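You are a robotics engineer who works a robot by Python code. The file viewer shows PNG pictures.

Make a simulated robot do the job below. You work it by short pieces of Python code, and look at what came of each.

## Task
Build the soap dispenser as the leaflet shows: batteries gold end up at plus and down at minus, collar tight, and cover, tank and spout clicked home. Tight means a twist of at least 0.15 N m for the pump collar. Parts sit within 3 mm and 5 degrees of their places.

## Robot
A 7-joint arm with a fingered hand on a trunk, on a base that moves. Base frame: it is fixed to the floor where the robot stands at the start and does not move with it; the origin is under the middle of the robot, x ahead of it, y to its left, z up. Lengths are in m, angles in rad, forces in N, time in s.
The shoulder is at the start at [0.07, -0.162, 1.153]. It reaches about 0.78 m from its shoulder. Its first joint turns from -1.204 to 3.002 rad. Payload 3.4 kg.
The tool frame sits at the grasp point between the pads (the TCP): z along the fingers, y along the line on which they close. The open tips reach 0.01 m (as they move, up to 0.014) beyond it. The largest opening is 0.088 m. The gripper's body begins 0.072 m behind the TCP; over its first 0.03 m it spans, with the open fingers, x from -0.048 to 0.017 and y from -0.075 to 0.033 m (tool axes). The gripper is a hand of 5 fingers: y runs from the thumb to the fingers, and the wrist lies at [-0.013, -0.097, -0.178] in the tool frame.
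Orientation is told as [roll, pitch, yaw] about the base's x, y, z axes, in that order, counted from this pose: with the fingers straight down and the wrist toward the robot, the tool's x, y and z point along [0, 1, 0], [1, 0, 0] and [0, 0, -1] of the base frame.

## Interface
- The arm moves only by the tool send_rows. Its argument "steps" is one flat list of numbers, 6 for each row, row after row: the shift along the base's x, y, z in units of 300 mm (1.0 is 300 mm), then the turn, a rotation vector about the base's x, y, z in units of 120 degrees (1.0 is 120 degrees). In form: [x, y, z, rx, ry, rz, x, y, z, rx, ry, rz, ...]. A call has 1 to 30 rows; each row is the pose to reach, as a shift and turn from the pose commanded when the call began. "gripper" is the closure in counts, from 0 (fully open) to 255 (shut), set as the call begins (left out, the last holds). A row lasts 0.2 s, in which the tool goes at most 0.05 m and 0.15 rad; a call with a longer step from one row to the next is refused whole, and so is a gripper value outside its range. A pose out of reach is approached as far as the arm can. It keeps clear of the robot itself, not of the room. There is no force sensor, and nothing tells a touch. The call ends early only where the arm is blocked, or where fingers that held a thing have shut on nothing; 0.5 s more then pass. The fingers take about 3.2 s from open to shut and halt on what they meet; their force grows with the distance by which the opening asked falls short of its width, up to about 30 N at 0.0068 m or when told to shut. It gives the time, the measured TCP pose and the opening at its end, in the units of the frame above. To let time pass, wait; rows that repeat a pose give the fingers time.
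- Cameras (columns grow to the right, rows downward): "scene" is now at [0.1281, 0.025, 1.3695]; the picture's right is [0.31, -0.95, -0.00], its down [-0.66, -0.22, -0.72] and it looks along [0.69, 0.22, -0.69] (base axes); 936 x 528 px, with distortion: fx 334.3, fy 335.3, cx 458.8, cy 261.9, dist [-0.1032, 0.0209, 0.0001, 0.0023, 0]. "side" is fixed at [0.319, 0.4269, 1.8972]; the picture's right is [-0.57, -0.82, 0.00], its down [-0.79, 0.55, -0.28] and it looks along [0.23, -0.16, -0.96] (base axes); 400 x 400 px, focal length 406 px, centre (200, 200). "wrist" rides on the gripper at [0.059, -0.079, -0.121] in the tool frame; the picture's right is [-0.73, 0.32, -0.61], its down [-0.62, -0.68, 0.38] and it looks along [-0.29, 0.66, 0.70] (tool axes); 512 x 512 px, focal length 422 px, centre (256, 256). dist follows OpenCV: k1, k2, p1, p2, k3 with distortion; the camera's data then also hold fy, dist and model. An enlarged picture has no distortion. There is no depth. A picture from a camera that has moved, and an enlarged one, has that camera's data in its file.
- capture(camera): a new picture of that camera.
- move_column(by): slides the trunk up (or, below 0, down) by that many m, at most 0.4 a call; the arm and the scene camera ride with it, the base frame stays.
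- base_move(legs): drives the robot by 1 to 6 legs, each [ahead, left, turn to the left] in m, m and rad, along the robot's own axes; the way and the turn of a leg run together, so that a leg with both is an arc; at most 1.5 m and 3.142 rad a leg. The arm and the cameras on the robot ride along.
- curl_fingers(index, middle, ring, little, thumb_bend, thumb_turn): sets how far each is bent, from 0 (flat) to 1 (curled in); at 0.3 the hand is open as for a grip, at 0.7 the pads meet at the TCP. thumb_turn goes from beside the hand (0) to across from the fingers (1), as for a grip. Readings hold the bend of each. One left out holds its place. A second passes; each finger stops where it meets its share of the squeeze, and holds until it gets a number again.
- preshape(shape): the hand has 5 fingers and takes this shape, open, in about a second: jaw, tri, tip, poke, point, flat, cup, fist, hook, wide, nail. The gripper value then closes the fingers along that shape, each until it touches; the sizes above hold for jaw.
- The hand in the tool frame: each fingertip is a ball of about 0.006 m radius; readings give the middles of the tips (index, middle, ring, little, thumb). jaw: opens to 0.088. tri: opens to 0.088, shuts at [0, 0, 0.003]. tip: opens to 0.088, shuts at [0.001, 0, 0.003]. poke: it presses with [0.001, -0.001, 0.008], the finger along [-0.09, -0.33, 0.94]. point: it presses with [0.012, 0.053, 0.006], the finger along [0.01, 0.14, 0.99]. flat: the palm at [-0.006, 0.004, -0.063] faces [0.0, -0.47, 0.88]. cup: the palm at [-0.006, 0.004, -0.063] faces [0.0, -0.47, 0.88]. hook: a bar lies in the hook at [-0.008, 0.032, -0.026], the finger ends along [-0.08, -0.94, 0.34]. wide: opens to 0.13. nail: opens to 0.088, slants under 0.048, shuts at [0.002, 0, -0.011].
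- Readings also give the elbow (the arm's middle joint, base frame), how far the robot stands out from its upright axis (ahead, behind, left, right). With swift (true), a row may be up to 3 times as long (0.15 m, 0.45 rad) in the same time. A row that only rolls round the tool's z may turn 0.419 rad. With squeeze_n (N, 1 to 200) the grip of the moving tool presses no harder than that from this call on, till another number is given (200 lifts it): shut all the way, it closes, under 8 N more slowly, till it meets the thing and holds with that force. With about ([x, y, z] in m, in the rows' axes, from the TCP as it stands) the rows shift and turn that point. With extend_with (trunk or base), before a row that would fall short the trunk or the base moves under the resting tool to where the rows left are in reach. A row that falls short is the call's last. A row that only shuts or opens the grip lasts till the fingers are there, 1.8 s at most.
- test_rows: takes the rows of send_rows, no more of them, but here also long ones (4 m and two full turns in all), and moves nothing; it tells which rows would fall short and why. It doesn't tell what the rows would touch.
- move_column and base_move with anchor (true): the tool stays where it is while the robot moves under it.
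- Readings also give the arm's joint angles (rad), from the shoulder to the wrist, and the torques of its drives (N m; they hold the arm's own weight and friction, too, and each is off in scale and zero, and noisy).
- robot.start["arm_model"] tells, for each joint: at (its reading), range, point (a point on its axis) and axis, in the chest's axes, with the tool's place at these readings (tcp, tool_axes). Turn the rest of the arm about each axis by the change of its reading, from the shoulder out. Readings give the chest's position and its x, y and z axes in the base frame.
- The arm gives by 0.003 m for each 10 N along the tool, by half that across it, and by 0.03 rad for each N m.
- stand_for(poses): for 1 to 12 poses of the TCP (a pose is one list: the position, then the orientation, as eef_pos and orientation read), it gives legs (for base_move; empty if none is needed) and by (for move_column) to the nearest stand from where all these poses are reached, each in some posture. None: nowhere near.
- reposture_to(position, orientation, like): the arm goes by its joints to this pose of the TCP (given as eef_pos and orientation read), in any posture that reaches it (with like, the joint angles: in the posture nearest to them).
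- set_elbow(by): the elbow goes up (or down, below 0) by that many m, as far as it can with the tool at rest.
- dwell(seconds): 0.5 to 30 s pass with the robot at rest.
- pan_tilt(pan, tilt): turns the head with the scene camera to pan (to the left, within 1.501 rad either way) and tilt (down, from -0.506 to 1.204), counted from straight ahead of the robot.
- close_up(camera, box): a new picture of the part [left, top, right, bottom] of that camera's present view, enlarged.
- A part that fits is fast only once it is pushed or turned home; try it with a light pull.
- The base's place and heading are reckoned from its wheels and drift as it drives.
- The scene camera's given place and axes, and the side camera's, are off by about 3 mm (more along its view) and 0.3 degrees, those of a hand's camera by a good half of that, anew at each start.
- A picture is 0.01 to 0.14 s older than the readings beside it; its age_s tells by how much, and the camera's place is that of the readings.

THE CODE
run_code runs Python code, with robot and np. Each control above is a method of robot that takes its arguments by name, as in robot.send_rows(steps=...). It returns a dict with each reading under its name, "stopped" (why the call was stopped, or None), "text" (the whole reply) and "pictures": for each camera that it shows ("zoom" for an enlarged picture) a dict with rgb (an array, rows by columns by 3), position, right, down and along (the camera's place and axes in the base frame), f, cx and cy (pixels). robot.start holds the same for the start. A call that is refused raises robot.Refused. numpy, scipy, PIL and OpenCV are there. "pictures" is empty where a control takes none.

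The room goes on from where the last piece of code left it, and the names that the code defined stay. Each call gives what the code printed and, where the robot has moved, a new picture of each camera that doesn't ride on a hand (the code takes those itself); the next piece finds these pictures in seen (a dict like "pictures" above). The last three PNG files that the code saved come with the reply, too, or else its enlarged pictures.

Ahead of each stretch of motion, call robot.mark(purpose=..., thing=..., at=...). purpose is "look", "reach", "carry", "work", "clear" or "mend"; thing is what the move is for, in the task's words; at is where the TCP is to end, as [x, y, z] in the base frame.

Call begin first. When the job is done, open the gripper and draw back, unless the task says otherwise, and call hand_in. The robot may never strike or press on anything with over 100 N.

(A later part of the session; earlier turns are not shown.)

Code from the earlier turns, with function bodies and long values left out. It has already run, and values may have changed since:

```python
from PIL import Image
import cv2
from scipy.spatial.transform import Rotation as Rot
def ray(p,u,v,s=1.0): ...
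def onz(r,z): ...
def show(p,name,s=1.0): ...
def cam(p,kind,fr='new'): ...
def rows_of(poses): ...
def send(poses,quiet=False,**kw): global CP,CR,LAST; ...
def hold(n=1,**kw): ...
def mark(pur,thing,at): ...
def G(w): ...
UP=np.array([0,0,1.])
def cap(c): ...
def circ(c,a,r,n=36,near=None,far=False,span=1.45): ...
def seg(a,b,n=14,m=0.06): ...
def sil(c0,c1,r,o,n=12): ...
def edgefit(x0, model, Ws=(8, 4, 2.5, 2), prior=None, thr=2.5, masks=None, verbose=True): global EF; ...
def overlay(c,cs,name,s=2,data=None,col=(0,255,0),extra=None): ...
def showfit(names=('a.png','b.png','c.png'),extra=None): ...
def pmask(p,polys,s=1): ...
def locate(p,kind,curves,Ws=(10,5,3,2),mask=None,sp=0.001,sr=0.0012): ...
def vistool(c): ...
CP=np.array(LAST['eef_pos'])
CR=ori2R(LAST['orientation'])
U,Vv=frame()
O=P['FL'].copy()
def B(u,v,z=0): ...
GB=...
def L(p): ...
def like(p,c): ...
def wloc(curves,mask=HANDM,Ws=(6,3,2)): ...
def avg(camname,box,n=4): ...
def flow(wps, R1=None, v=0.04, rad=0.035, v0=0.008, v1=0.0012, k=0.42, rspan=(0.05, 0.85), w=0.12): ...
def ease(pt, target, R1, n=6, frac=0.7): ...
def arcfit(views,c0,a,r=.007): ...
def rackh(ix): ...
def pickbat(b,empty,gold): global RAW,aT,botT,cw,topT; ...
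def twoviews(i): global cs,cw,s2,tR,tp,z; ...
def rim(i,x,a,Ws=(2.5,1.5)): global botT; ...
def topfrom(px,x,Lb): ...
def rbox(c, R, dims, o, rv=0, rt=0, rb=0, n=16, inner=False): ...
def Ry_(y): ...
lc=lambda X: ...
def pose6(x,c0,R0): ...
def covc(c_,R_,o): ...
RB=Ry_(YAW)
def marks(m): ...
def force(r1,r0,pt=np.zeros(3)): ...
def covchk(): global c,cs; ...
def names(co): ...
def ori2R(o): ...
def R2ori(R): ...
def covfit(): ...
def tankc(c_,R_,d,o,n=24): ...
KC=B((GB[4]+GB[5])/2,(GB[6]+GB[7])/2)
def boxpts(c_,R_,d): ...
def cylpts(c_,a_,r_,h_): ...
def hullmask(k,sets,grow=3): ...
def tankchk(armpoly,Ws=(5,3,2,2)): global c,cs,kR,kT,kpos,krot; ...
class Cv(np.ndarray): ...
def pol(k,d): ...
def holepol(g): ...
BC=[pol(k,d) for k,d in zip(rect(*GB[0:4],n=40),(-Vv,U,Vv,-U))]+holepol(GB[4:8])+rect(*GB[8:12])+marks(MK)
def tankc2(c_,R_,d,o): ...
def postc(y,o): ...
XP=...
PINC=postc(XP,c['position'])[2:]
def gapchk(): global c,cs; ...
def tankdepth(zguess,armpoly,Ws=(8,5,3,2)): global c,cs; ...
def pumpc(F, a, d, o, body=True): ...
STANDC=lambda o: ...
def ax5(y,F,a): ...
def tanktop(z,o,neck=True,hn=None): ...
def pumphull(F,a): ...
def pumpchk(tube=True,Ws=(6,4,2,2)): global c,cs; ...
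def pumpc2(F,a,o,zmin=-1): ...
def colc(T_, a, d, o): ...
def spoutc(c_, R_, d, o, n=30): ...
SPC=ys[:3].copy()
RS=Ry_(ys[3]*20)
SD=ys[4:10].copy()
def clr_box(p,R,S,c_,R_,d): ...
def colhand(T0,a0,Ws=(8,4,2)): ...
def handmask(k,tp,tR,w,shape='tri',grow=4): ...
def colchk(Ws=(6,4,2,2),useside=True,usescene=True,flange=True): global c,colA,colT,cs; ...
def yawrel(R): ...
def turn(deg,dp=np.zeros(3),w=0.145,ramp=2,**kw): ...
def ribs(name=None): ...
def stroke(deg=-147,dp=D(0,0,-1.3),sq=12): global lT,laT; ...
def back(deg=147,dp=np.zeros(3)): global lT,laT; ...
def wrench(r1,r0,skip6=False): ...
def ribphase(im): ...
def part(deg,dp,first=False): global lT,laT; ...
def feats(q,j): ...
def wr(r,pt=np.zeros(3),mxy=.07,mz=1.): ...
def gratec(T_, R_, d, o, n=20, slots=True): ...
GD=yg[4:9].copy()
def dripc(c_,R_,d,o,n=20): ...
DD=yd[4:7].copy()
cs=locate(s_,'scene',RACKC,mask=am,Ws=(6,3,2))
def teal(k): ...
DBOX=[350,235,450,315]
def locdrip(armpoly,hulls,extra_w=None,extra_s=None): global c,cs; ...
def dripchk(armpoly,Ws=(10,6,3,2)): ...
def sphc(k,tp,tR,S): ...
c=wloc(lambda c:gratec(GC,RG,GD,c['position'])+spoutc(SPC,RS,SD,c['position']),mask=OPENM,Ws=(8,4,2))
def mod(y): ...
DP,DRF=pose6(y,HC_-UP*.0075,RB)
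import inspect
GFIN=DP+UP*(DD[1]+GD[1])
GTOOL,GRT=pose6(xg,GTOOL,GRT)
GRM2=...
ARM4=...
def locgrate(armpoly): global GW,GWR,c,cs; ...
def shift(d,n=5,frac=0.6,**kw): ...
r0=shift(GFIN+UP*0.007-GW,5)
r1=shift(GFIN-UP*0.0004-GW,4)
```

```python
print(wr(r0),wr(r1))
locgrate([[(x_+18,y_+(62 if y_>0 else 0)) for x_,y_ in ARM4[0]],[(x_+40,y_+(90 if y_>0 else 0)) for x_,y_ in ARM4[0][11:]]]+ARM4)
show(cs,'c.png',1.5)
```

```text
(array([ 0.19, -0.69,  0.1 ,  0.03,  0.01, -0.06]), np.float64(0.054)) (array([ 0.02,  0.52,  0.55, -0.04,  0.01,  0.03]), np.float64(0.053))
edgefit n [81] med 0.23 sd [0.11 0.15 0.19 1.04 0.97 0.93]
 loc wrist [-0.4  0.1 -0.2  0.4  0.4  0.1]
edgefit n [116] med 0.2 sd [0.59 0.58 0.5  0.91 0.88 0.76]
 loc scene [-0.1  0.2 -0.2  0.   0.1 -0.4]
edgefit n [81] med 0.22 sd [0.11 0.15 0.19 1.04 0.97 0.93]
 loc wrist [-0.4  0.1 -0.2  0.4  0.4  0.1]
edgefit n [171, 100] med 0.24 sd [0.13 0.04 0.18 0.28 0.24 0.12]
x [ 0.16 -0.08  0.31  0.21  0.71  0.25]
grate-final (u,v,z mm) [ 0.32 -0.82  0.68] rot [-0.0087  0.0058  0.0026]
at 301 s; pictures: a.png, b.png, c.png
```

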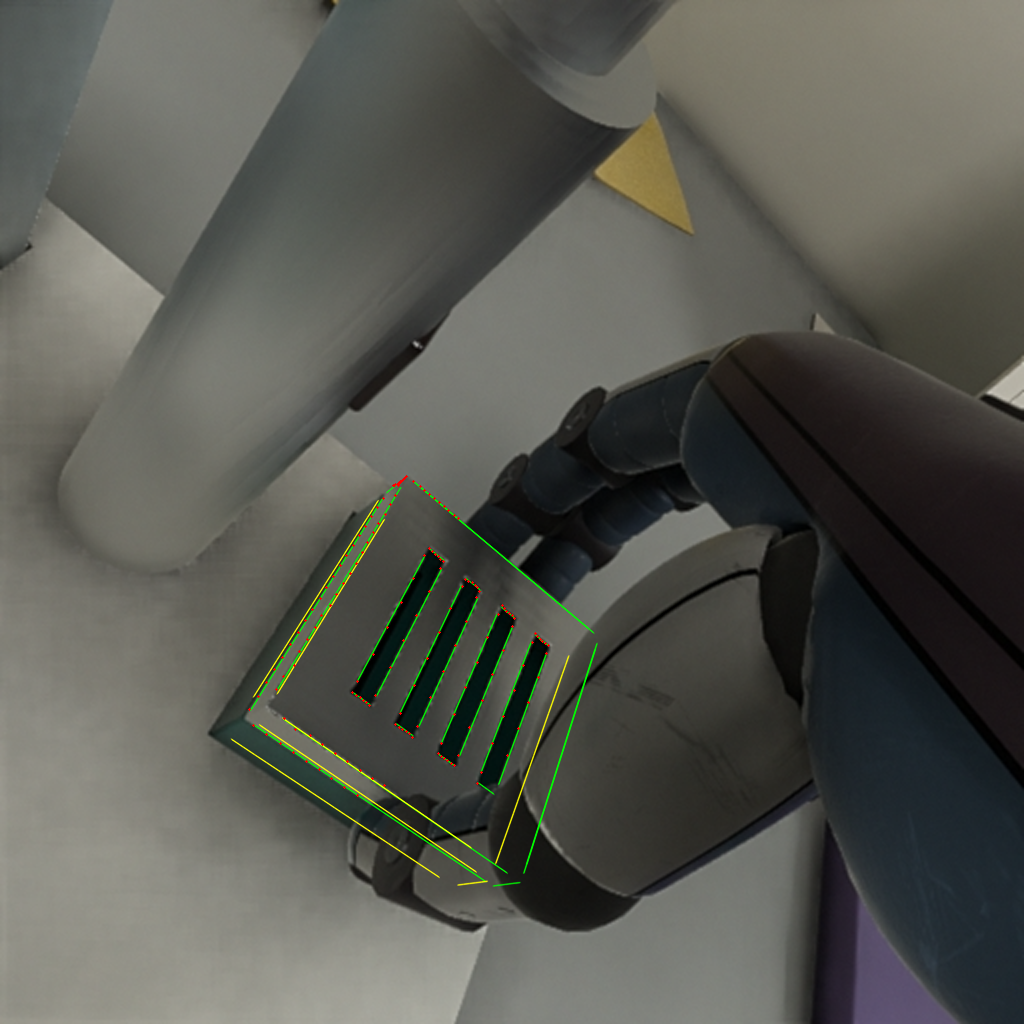

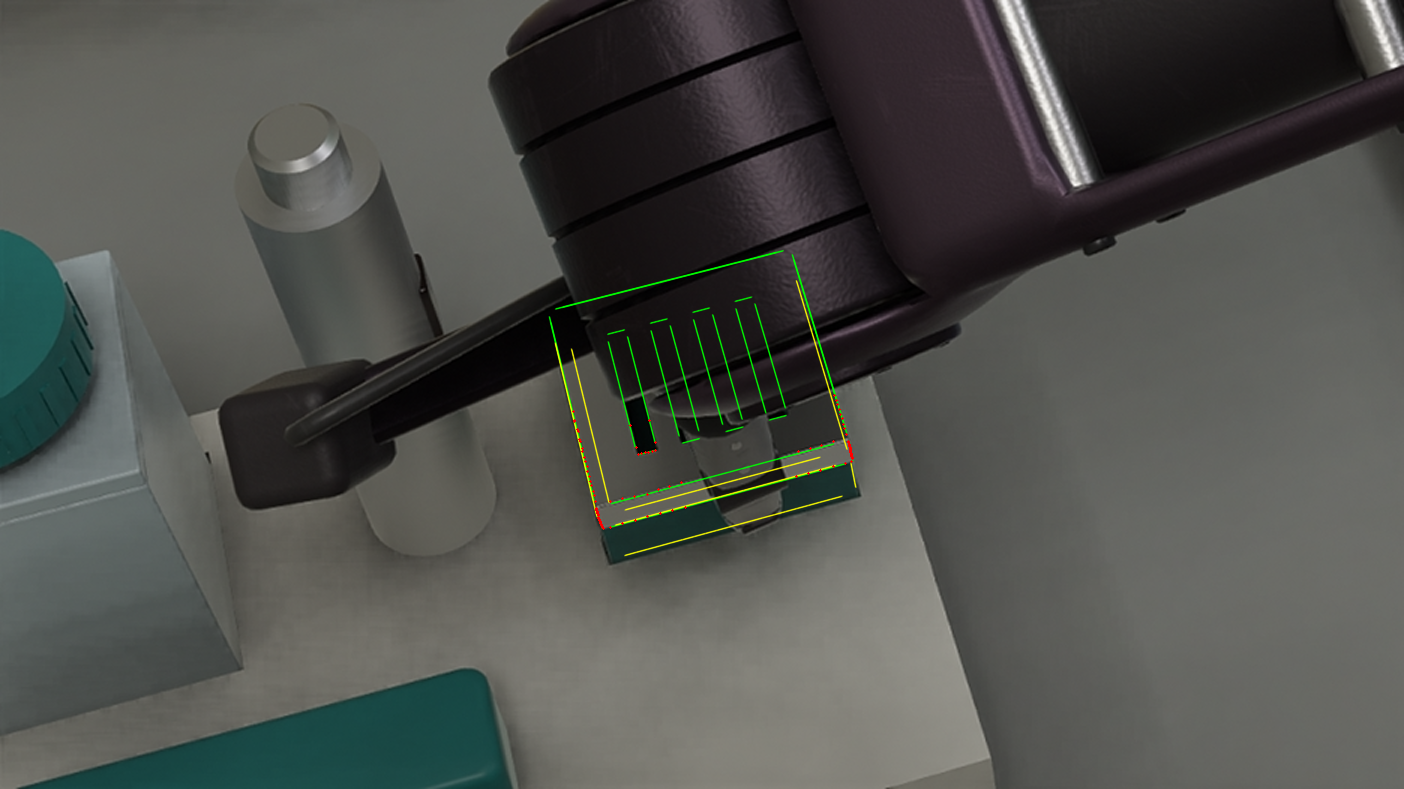

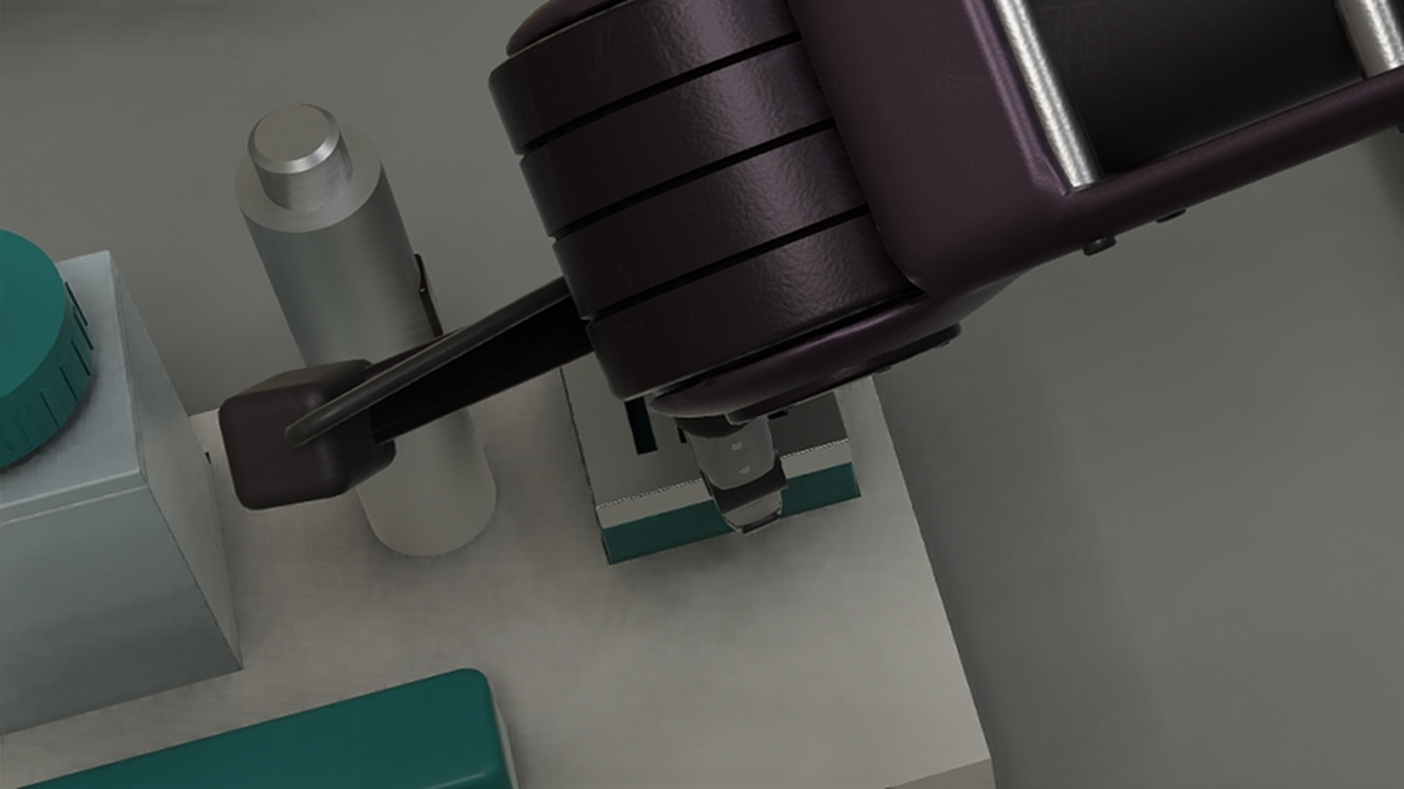

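```python
import os;print(sorted(f for f in os.listdir('.') if f.endswith('.png')))
p=avg('side',[108,55,174,121],6);show(p,'a.png',2.5);LFA=p
p2=avg('side',[30,115,115,200],4);show(p2,'b.png',2.5)
p3=avg('side',[140,70,230,160],4);show(p3,'c.png',2.5)
```

```text
['a.png', 'b.png', 'c.png', 'd.png', 'r.png', 's3.png', 'sc.png', 't3.png']
at 301 s; pictures: a.png, b.png, c.png
```

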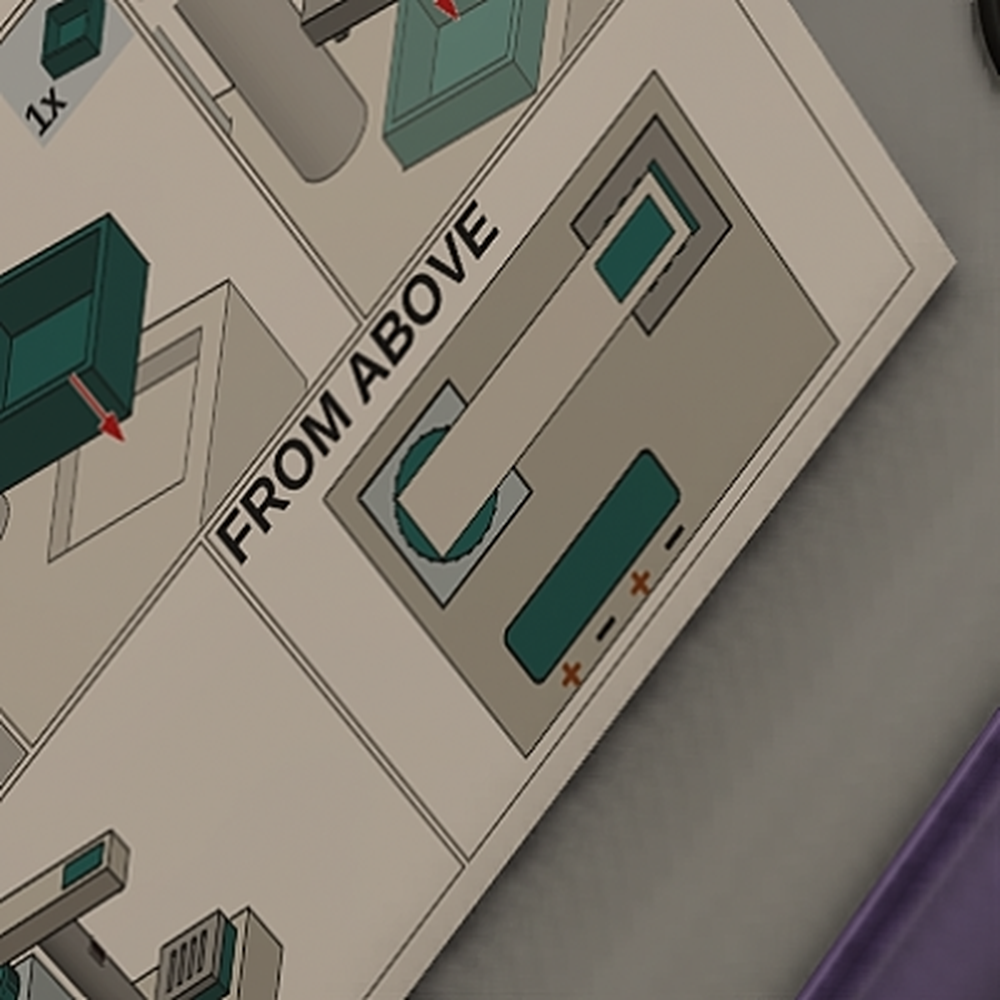

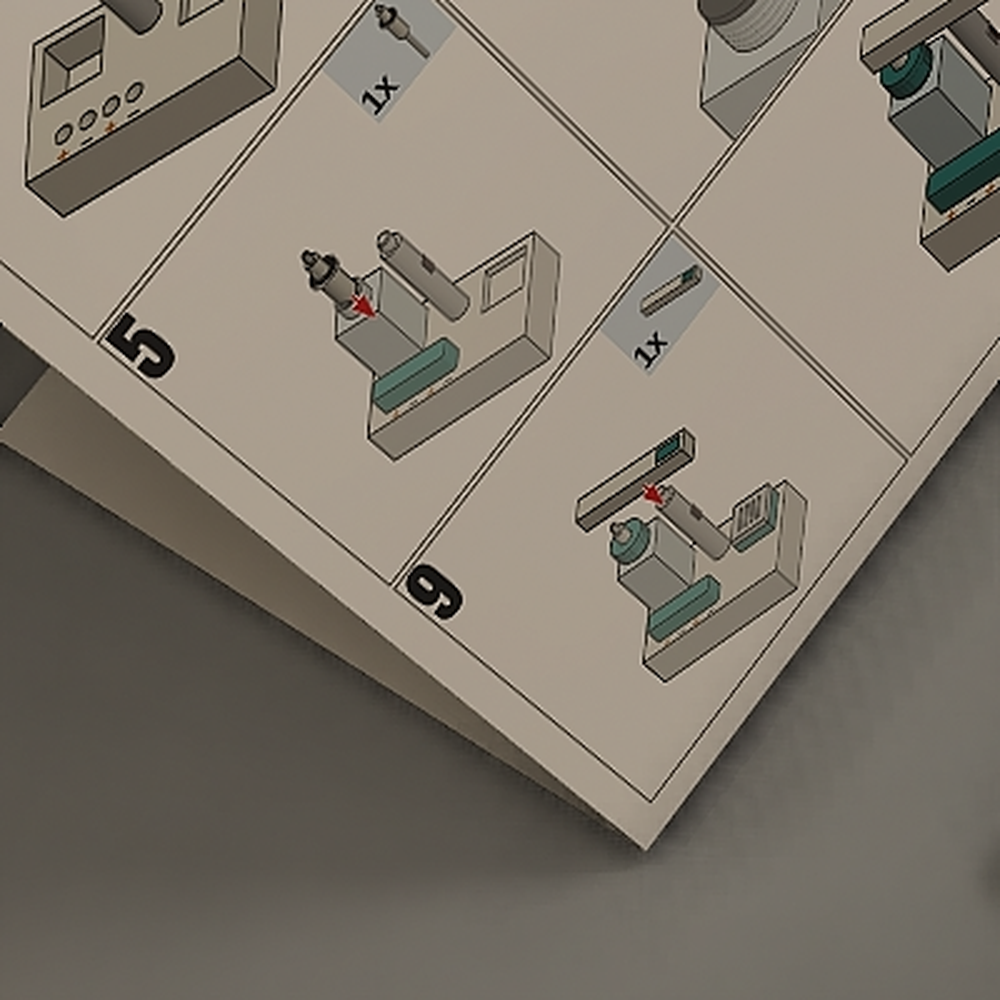

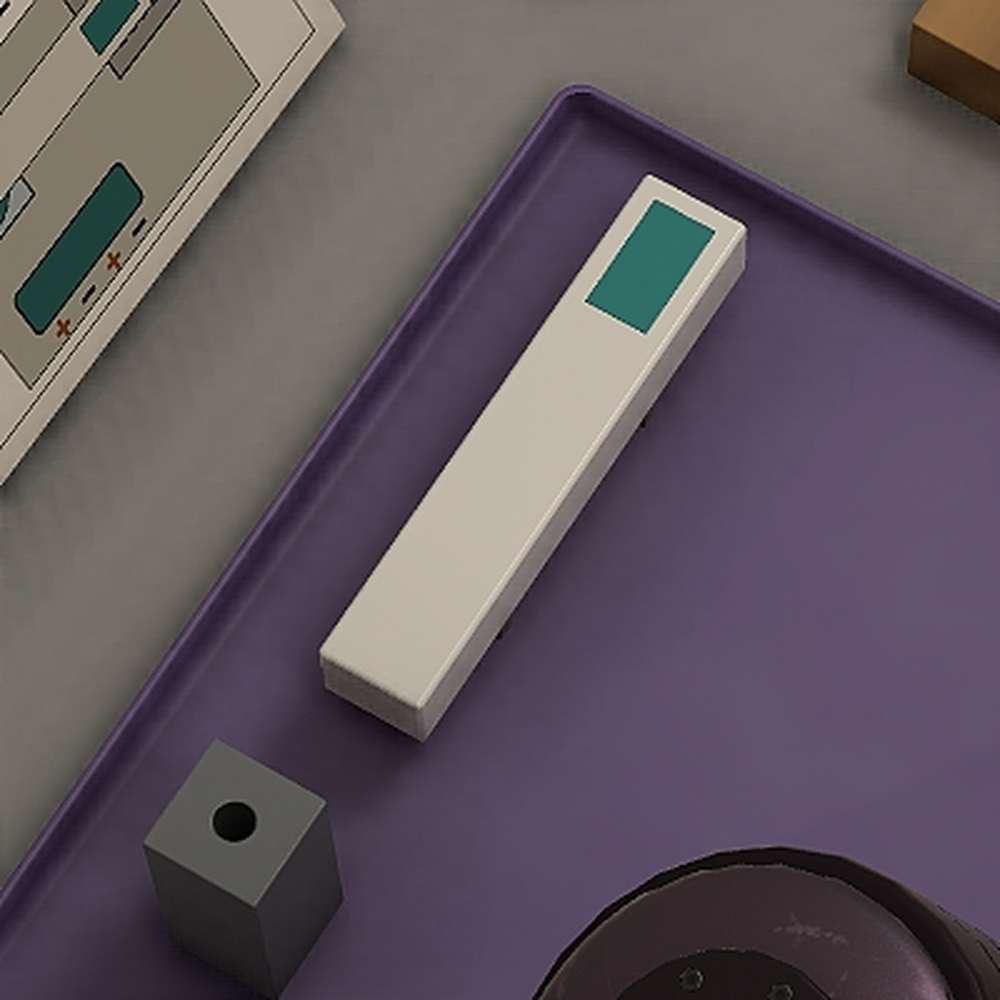

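```python
print(GB)
def rect(img,src,name,sc=6):
    dst=np.array([[GB[0],GB[3]],[GB[1],GB[3]],[GB[1],GB[2]],[GB[0],GB[2]]])*1000
    px=np.stack([(dst[:,0]+10)*sc,(145-dst[:,1])*sc],1)
    H=cv2.getPerspectiveTransform(np.float32(src),np.float32(px))
    out=cv2.warpPerspective(img,H,(int(225*sc),int(155*sc)),flags=cv2.INTER_CUBIC);Image.fromarray(out).save(name);return out
src=(np.array([(324,499),(655,70),(838,342),(527,757)])+.5)/2.5-.5
ro=rect(LFA['rgb'],src,'a.png');gr=ro.mean(2)
from scipy.signal import find_peaks
def dips(pr,f):
    pk,_=find_peaks(-pr,prominence=8);o=[]
    for i in pk:
        d=(pr[i-1]-pr[i+1])/(2*(pr[i-1]-2*pr[i]+pr[i+1])+1e-9);o.append(round(f(i+d),2))
    return o
for v0,v1 in((88,100),(82,84),(104,106),(70,75),(50,60)): print('v',v0,v1,dips(gr[(145-v1)*6:(145-v0)*6].mean(0),lambda i:i/6-10))
for u0,u1 in((75,130),(30,45),(182,188)): print('u',u0,u1,dips(gr[:,(u0+10)*6:(u1+10)*6].mean(1),lambda i:145-i/6))
```

```text
[-0.0003  0.2021 -0.0001  0.1321  0.0102  0.0654  0.0665  0.1216  0.1395  0.1926  0.0673  0.1206  0.0338  0.022   0.027   0.0075]
v 88 100 [np.float64(-0.56), np.float64(9.94), np.float64(15.35), np.float64(20.68), np.float64(24.19), np.float64(138.02), np.float64(171.15), np.float64(174.82), np.float64(178.27), np.float64(180.87), np.float64(192.05), np.float64(195.65), np.float64(201.61)]
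v 82 84 [np.float64(-0.57), np.float64(9.92), np.float64(13.48), np.float64(17.8), np.float64(20.72), np.float64(24.2), np.float64(174.68), np.float64(178.19), np.float64(180.94), np.float64(192.1), np.float64(198.73), np.float64(201.67)]
v 104 106 [np.float64(-0.55), np.float64(9.96), np.float64(13.48), np.float64(17.74), np.float64(20.73), np.float64(34.58), np.float64(174.61), np.float64(178.3), np.float64(180.81), np.float64(192.0), np.float64(198.36), np.float64(201.55)]
v 70 75 [np.float64(-0.59), np.float64(9.92), np.float64(31.88), np.float64(37.42), np.float64(42.88), np.float64(47.68), np.float64(64.68), np.float64(135.88), np.float64(139.42), np.float64(172.27), np.float64(192.13), np.float64(195.47), np.float64(201.7)]
v 50 60 [np.float64(-0.61), np.float64(201.76)]
u 75 130 [np.float64(143.81), np.float64(135.53), np.float64(132.39), np.float64(112.5), np.float64(109.56), np.float64(82.71), np.float64(79.3), np.float64(43.37), np.float64(39.58), np.float64(14.67), np.float64(6.12), np.float64(0.13), np.float64(-3.48), np.float64(-7.0)]
u 30 45 [np.float64(143.31), np.float64(132.38), np.float64(125.38), np.float64(121.94), np.float64(116.35), np.float64(110.05), np.float64(106.5), np.float64(79.14), np.float64(72.46), np.float64(67.07), np.float64(43.29), np.float64(39.78), np.float64(14.71), np.float64(6.23), np.float64(0.34), np.float64(-3.34), np.float64(-6.85)]
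u 182 188 [np.float64(132.25), np.float64(124.33), np.float64(120.72), np.float64(109.79), np.float64(67.96), np.float64(3.28), np.float64(-0.03), np.float64(-3.71), np.float64(-7.19)]
at 301 s; pictures: a.png
```

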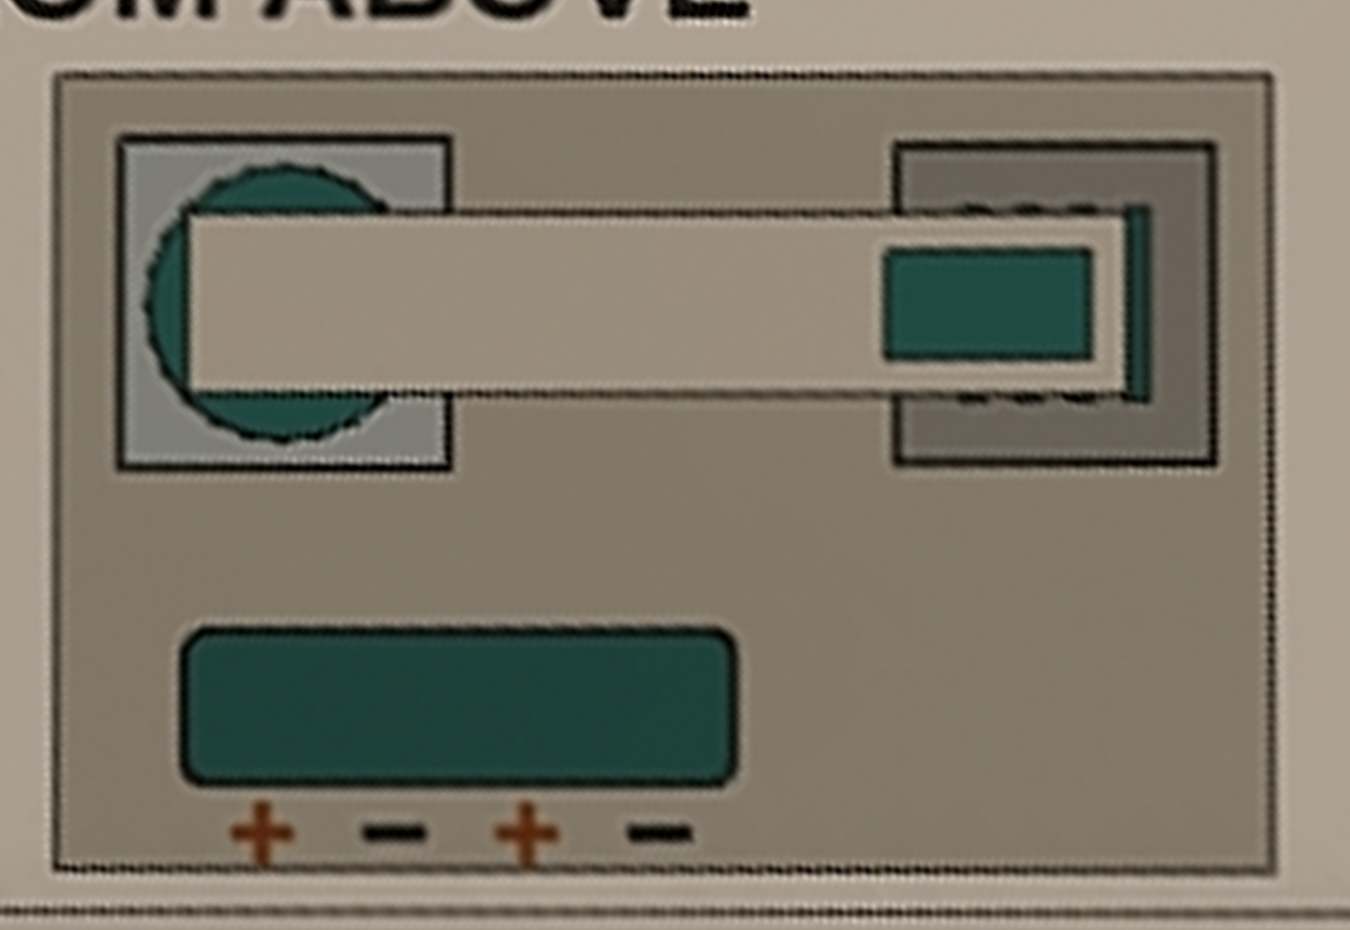

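```python
Rs_=ori2R([0,0,np.arctan2(RS[1,1],RS[0,1])]);print(np.arctan2(RS[1,1],RS[0,1]))
SGP=SPC+RS@np.array([0.007,0,SD[2]])   # point on the spout's top to be gripped
ST_=np.array([0.001,-0.0015,-0.0045])  # where it is to lie in the tool frame
tg=SGP-Rs_@ST_;print(tg)
print(robot.test_rows(steps=rows_of([(CP+UP*0.05,CR),(tg+UP*0.07,Rs_),(tg,Rs_)]))['text'][:500])
```

```text
0.4260377747317412
[0.797  0.1476 0.8845]
every row is in reach
fingertips at the last pose, as now bent (base frame): [[0.821, 0.169, 0.883], [0.827, 0.155, 0.883], [0.801, 0.129, 0.941], [0.805, 0.119, 0.945], [0.769, 0.137, 0.884]]
at 301 s; pictures: scene, side
```

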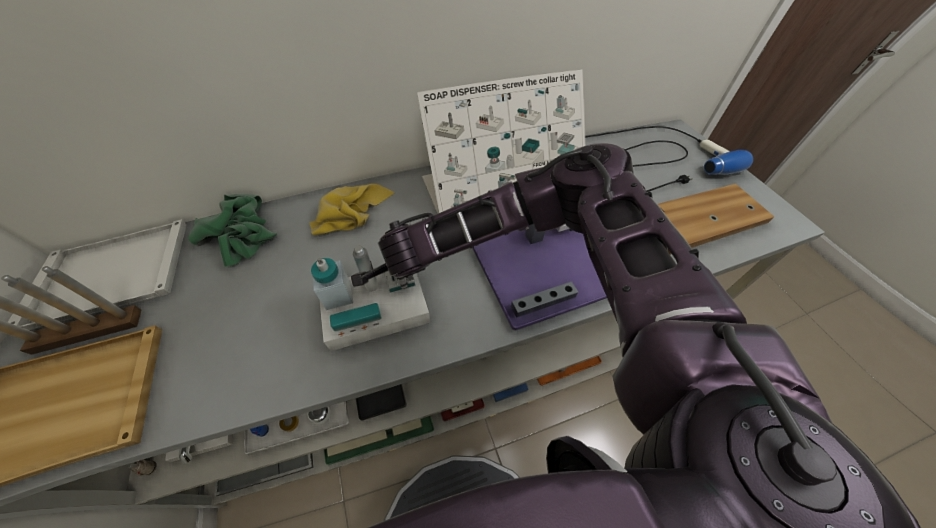

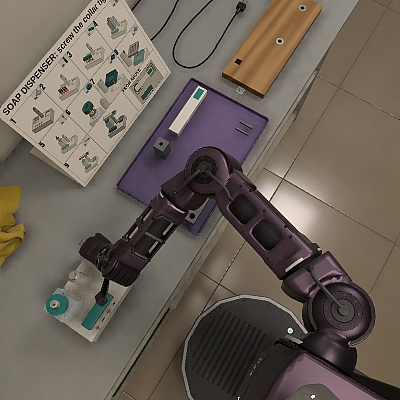

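```python
p0=CP.copy();mark('clear','grate',p0+UP*0.028+U*0.003)
hold(1,gripper=G(0.061))
send([(p0+UP*z+U*u,CR) for z,u in((.005,0),(.015,0.0005),(.028,.003))])
w=cap('wrist');k=cam(w,'wrist');s_=avg('scene',DBOX,2);ks=cam(s_,'scene')
overlay(k,gratec(GFIN,DRF,GD,k['position']),'a.png',2);overlay(ks,gratec(GFIN,DRF,GD,ks['position']),'b.png',1.4)
sc_=cam(cap('scene'),'scene');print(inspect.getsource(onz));print([ (RS.T@(onz(sc_,*q,0.85)-SPC)).round(3) for q in((441,222),(586,188))])
```

```text
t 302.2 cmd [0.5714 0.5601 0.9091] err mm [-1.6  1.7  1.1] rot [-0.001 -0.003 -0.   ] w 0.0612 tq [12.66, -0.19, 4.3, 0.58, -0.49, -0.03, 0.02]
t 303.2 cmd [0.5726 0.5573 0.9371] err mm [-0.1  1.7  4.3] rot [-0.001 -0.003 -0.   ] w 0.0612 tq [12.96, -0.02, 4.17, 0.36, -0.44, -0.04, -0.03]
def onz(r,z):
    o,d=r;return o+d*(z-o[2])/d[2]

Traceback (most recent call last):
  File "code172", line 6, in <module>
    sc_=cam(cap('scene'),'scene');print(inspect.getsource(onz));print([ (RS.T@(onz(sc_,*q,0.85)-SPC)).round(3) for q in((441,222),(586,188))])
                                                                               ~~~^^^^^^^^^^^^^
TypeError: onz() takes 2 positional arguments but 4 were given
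at 303 s; pictures: scene, side, a.png, b.png
```

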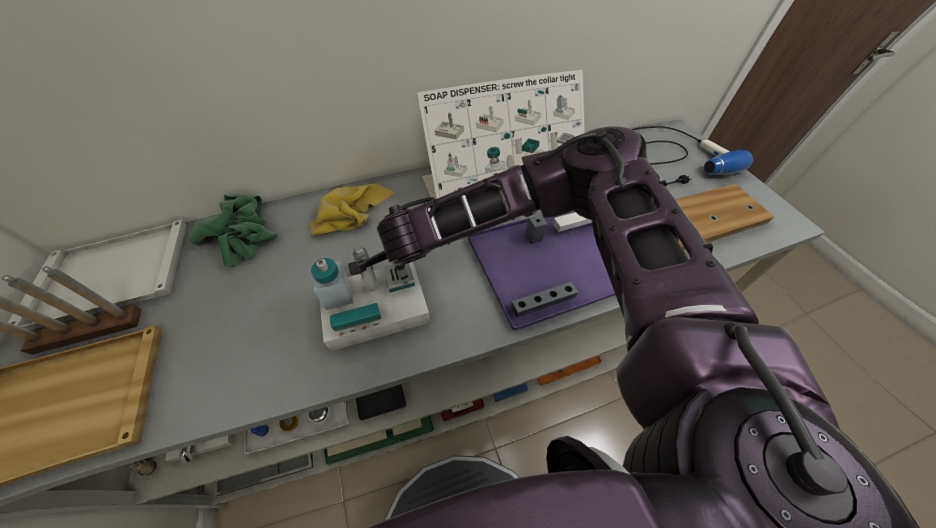

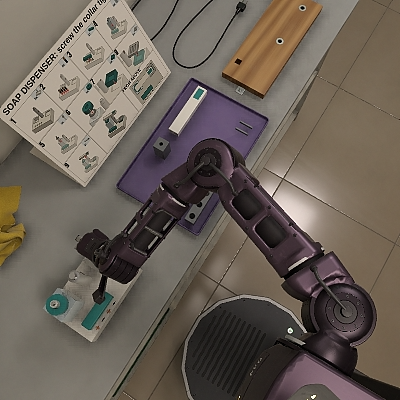

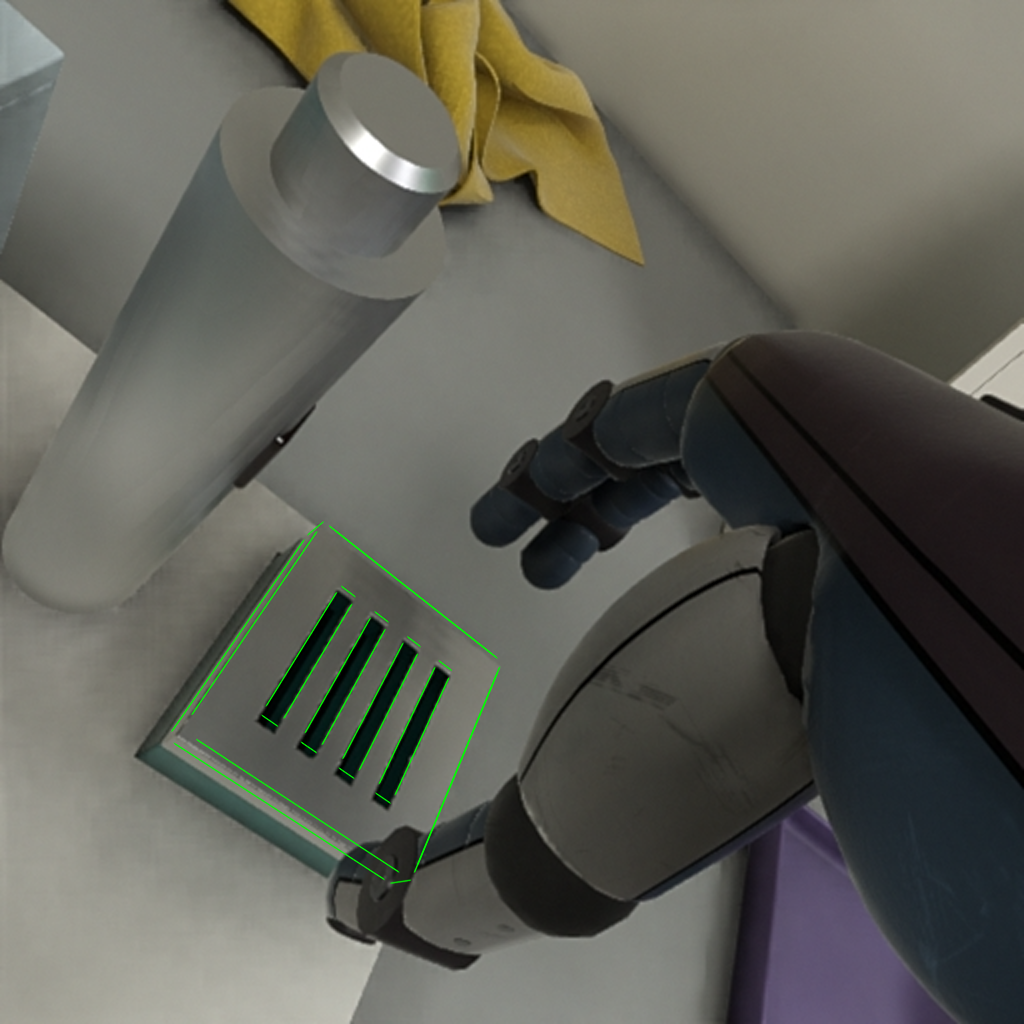

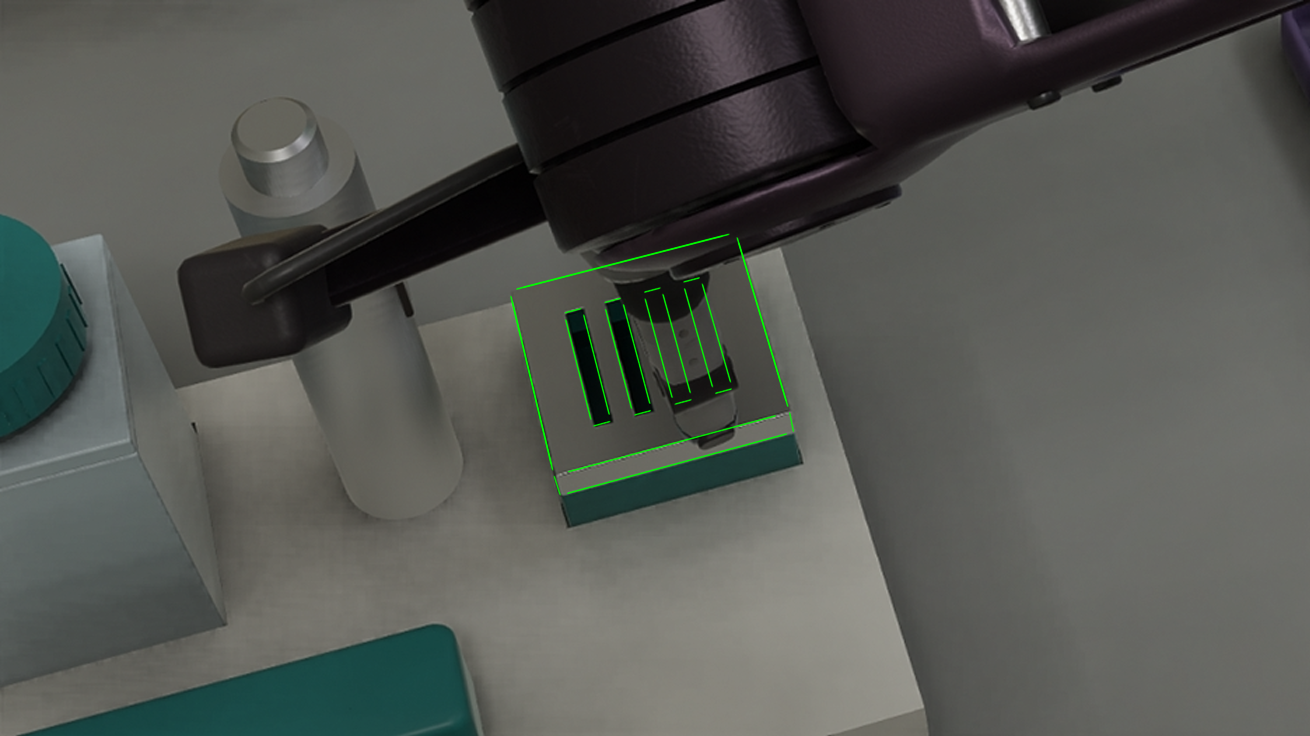

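```python
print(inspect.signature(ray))
lf=[(RS.T@(onz(ray(sc_,*q),0.85)-SPC)).round(3) for q in((441,222),(586,188))];print(lf)
assert min(l[1] for l in lf)>0.075
mark('reach','spout',tg)
hv=tg+UP*0.024
ps=flow([CP+U*0.012+UP*0.018,np.array([hv[0]-.003,hv[1]+.008,0.955]),hv],Rs_,v=0.04,rad=0.04)
send(ps,gripper=G(0.044))
w=cap('wrist');k=cam(w,'wrist');overlay(k,spoutc(SPC,RS,SD,k['position']),'a.png',2)
```

```text
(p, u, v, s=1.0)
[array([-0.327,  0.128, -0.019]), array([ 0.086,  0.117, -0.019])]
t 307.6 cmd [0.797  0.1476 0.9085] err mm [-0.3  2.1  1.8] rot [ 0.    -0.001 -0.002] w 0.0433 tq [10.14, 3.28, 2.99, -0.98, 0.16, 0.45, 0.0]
at 308 s; pictures: scene, side, a.png
```

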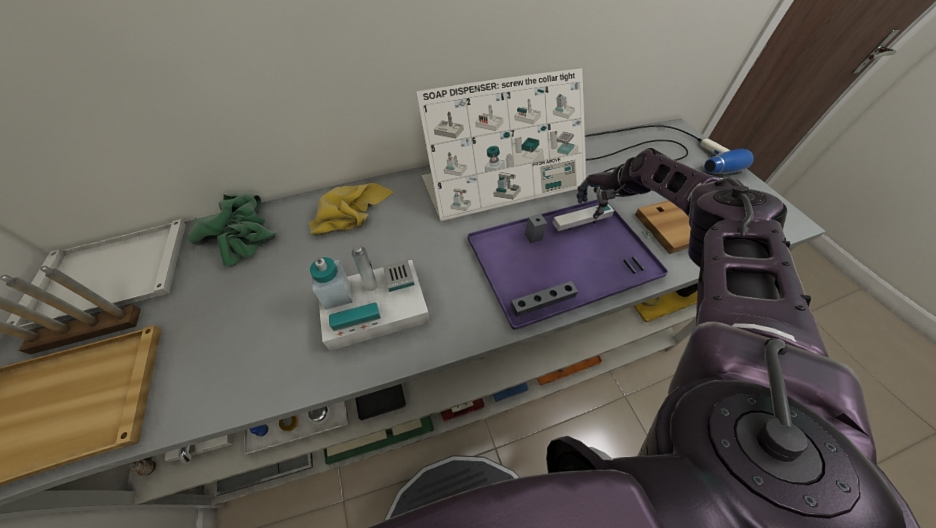

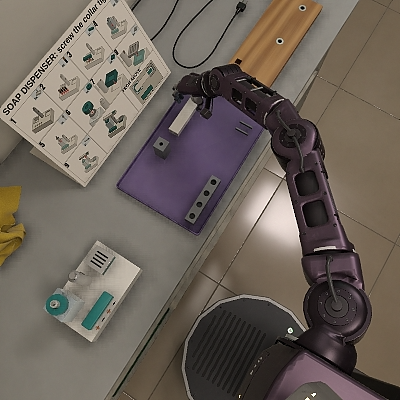

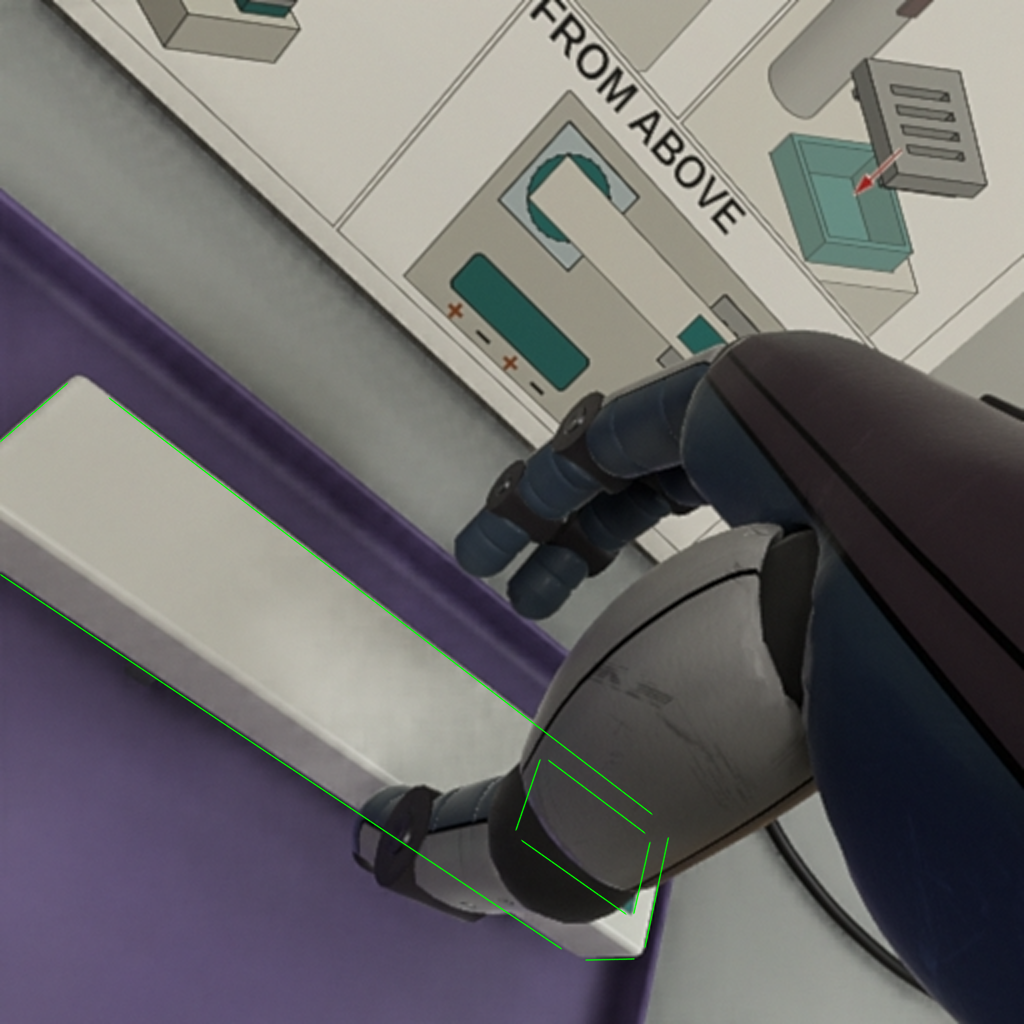

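```python
SPM=[[(445,555),(460,520),(500,462),(590,388),(720,330),(800,325),(1024,390),(1024,1024),(900,1024),(810,800),(630,900),(590,930),(540,922),(470,928),(375,895),(345,860),(350,812),(390,780),(440,785),(495,775),(520,750),(545,680),(575,625),(535,625),(505,600),(470,585)]]
c=wloc(lambda k:spoutc(SPC,RS,SD,k['position']),mask=SPM,Ws=(6,3,2));showfit(('a.png',))
tp,tR=vistool(c);print((tR.T@(SGP-tp)*1000).round(2),Rot.from_matrix(tR@Rs_.T).as_rotvec())
s_=avg('scene',[300,230,420,310],4);ks=cam(s_,'scene');
print(KC,PINC,L(PINC),XP)
def stemc(o,x=(0,0,.1177,.004)):
    b=np.array([KC[0],KC[1],O[2]])+U*x[0]+Vv*x[1]
    return [circ(b+UP*x[2],x[3])]
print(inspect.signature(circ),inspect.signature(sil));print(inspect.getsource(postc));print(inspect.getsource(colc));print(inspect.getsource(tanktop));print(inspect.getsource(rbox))
show(s_,'b.png',1.5)
sd=avg('side',[40,240,120,320],4);show(sd,'c.png',2.5)
```

```text
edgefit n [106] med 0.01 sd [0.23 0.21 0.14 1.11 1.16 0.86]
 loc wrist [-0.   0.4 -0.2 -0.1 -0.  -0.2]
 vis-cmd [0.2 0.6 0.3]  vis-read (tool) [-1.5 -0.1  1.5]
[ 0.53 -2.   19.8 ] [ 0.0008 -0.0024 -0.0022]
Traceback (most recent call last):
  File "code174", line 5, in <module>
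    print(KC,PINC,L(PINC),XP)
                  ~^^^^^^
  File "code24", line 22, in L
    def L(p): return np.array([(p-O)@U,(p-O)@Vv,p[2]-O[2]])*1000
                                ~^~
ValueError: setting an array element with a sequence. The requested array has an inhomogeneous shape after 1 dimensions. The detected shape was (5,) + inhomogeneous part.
at 308 s; pictures: a.png
```

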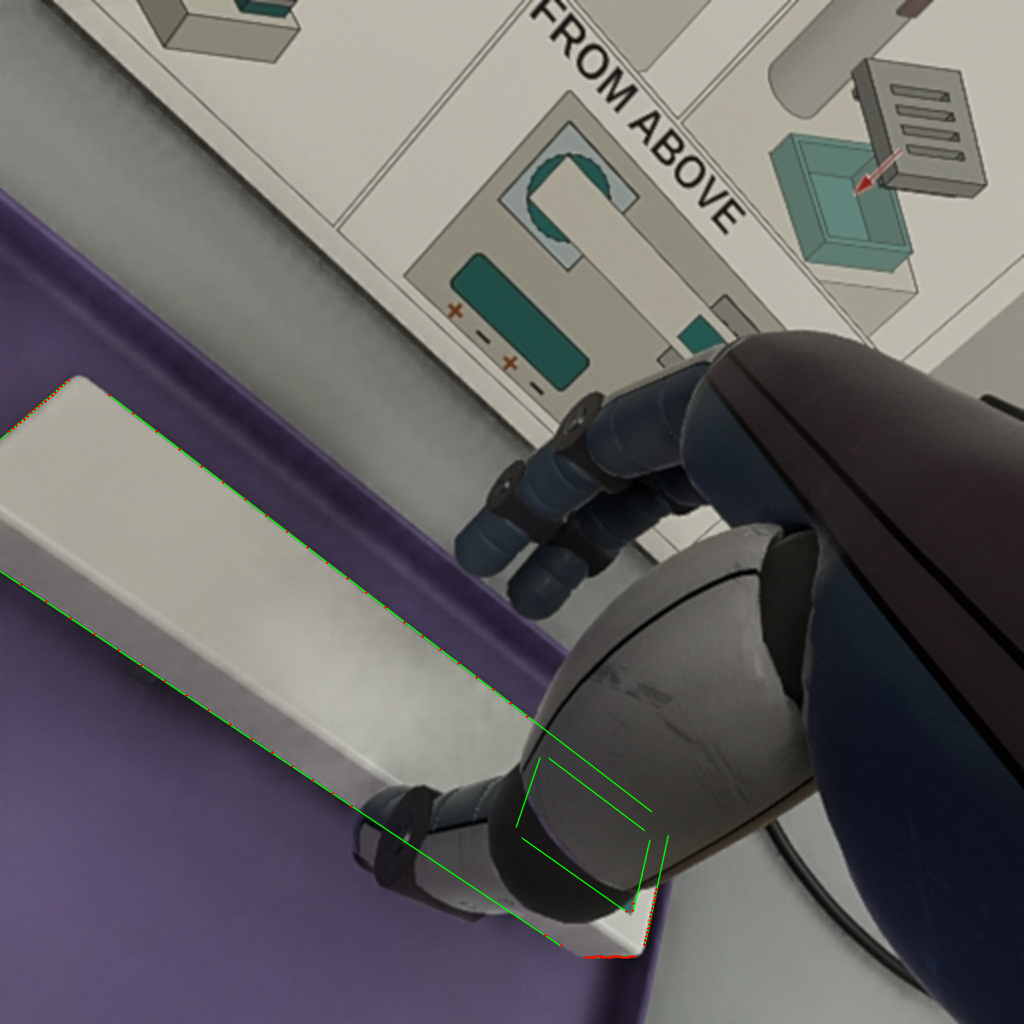

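```python
print(KC,L(KC),XP)
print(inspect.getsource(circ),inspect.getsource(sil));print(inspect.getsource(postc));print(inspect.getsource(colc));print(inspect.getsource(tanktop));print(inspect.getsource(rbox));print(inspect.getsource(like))
show(s_,'b.png',1.5)
sd=avg('side',[40,240,120,320],4);show(sd,'c.png',2.5)
```

```text
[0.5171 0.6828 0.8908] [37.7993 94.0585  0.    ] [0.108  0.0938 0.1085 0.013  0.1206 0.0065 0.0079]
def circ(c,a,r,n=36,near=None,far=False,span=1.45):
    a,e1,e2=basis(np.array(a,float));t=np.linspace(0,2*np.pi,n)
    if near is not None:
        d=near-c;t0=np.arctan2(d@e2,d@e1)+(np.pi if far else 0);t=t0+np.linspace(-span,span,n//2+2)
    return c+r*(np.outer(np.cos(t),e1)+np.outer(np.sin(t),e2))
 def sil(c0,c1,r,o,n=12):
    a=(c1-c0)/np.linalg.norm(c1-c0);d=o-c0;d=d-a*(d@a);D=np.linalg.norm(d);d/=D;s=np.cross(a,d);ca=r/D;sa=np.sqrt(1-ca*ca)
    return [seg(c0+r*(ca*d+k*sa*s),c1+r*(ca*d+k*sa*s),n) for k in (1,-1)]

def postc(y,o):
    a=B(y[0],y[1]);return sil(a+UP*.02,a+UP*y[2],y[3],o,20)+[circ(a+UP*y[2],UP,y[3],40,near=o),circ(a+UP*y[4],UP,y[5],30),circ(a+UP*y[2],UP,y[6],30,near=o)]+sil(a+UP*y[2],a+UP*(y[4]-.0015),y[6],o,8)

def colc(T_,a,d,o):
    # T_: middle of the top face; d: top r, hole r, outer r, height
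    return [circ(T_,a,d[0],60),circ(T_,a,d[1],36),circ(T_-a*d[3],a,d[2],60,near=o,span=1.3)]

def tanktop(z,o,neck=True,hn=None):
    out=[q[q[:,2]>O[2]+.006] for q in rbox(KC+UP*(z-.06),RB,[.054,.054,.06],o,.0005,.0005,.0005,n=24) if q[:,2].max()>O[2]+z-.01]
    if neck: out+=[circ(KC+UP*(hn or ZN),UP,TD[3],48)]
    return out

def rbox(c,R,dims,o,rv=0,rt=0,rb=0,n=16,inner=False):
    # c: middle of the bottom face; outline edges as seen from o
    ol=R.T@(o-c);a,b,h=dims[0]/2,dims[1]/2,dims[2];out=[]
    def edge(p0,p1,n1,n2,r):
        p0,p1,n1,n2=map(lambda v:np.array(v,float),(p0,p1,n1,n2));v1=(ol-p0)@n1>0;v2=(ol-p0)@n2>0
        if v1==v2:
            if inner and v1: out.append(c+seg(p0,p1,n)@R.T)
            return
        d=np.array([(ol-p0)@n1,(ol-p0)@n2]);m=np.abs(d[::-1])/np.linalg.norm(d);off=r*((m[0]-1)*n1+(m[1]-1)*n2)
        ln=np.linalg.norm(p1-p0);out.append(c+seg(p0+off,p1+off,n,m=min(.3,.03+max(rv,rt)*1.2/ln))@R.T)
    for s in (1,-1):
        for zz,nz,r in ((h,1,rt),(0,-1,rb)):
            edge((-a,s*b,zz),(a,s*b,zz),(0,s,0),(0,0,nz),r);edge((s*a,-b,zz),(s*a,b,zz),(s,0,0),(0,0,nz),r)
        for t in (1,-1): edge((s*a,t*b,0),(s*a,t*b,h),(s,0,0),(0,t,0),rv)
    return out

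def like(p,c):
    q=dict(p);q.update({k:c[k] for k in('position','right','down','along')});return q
at 308 s; pictures: b.png, c.png
```

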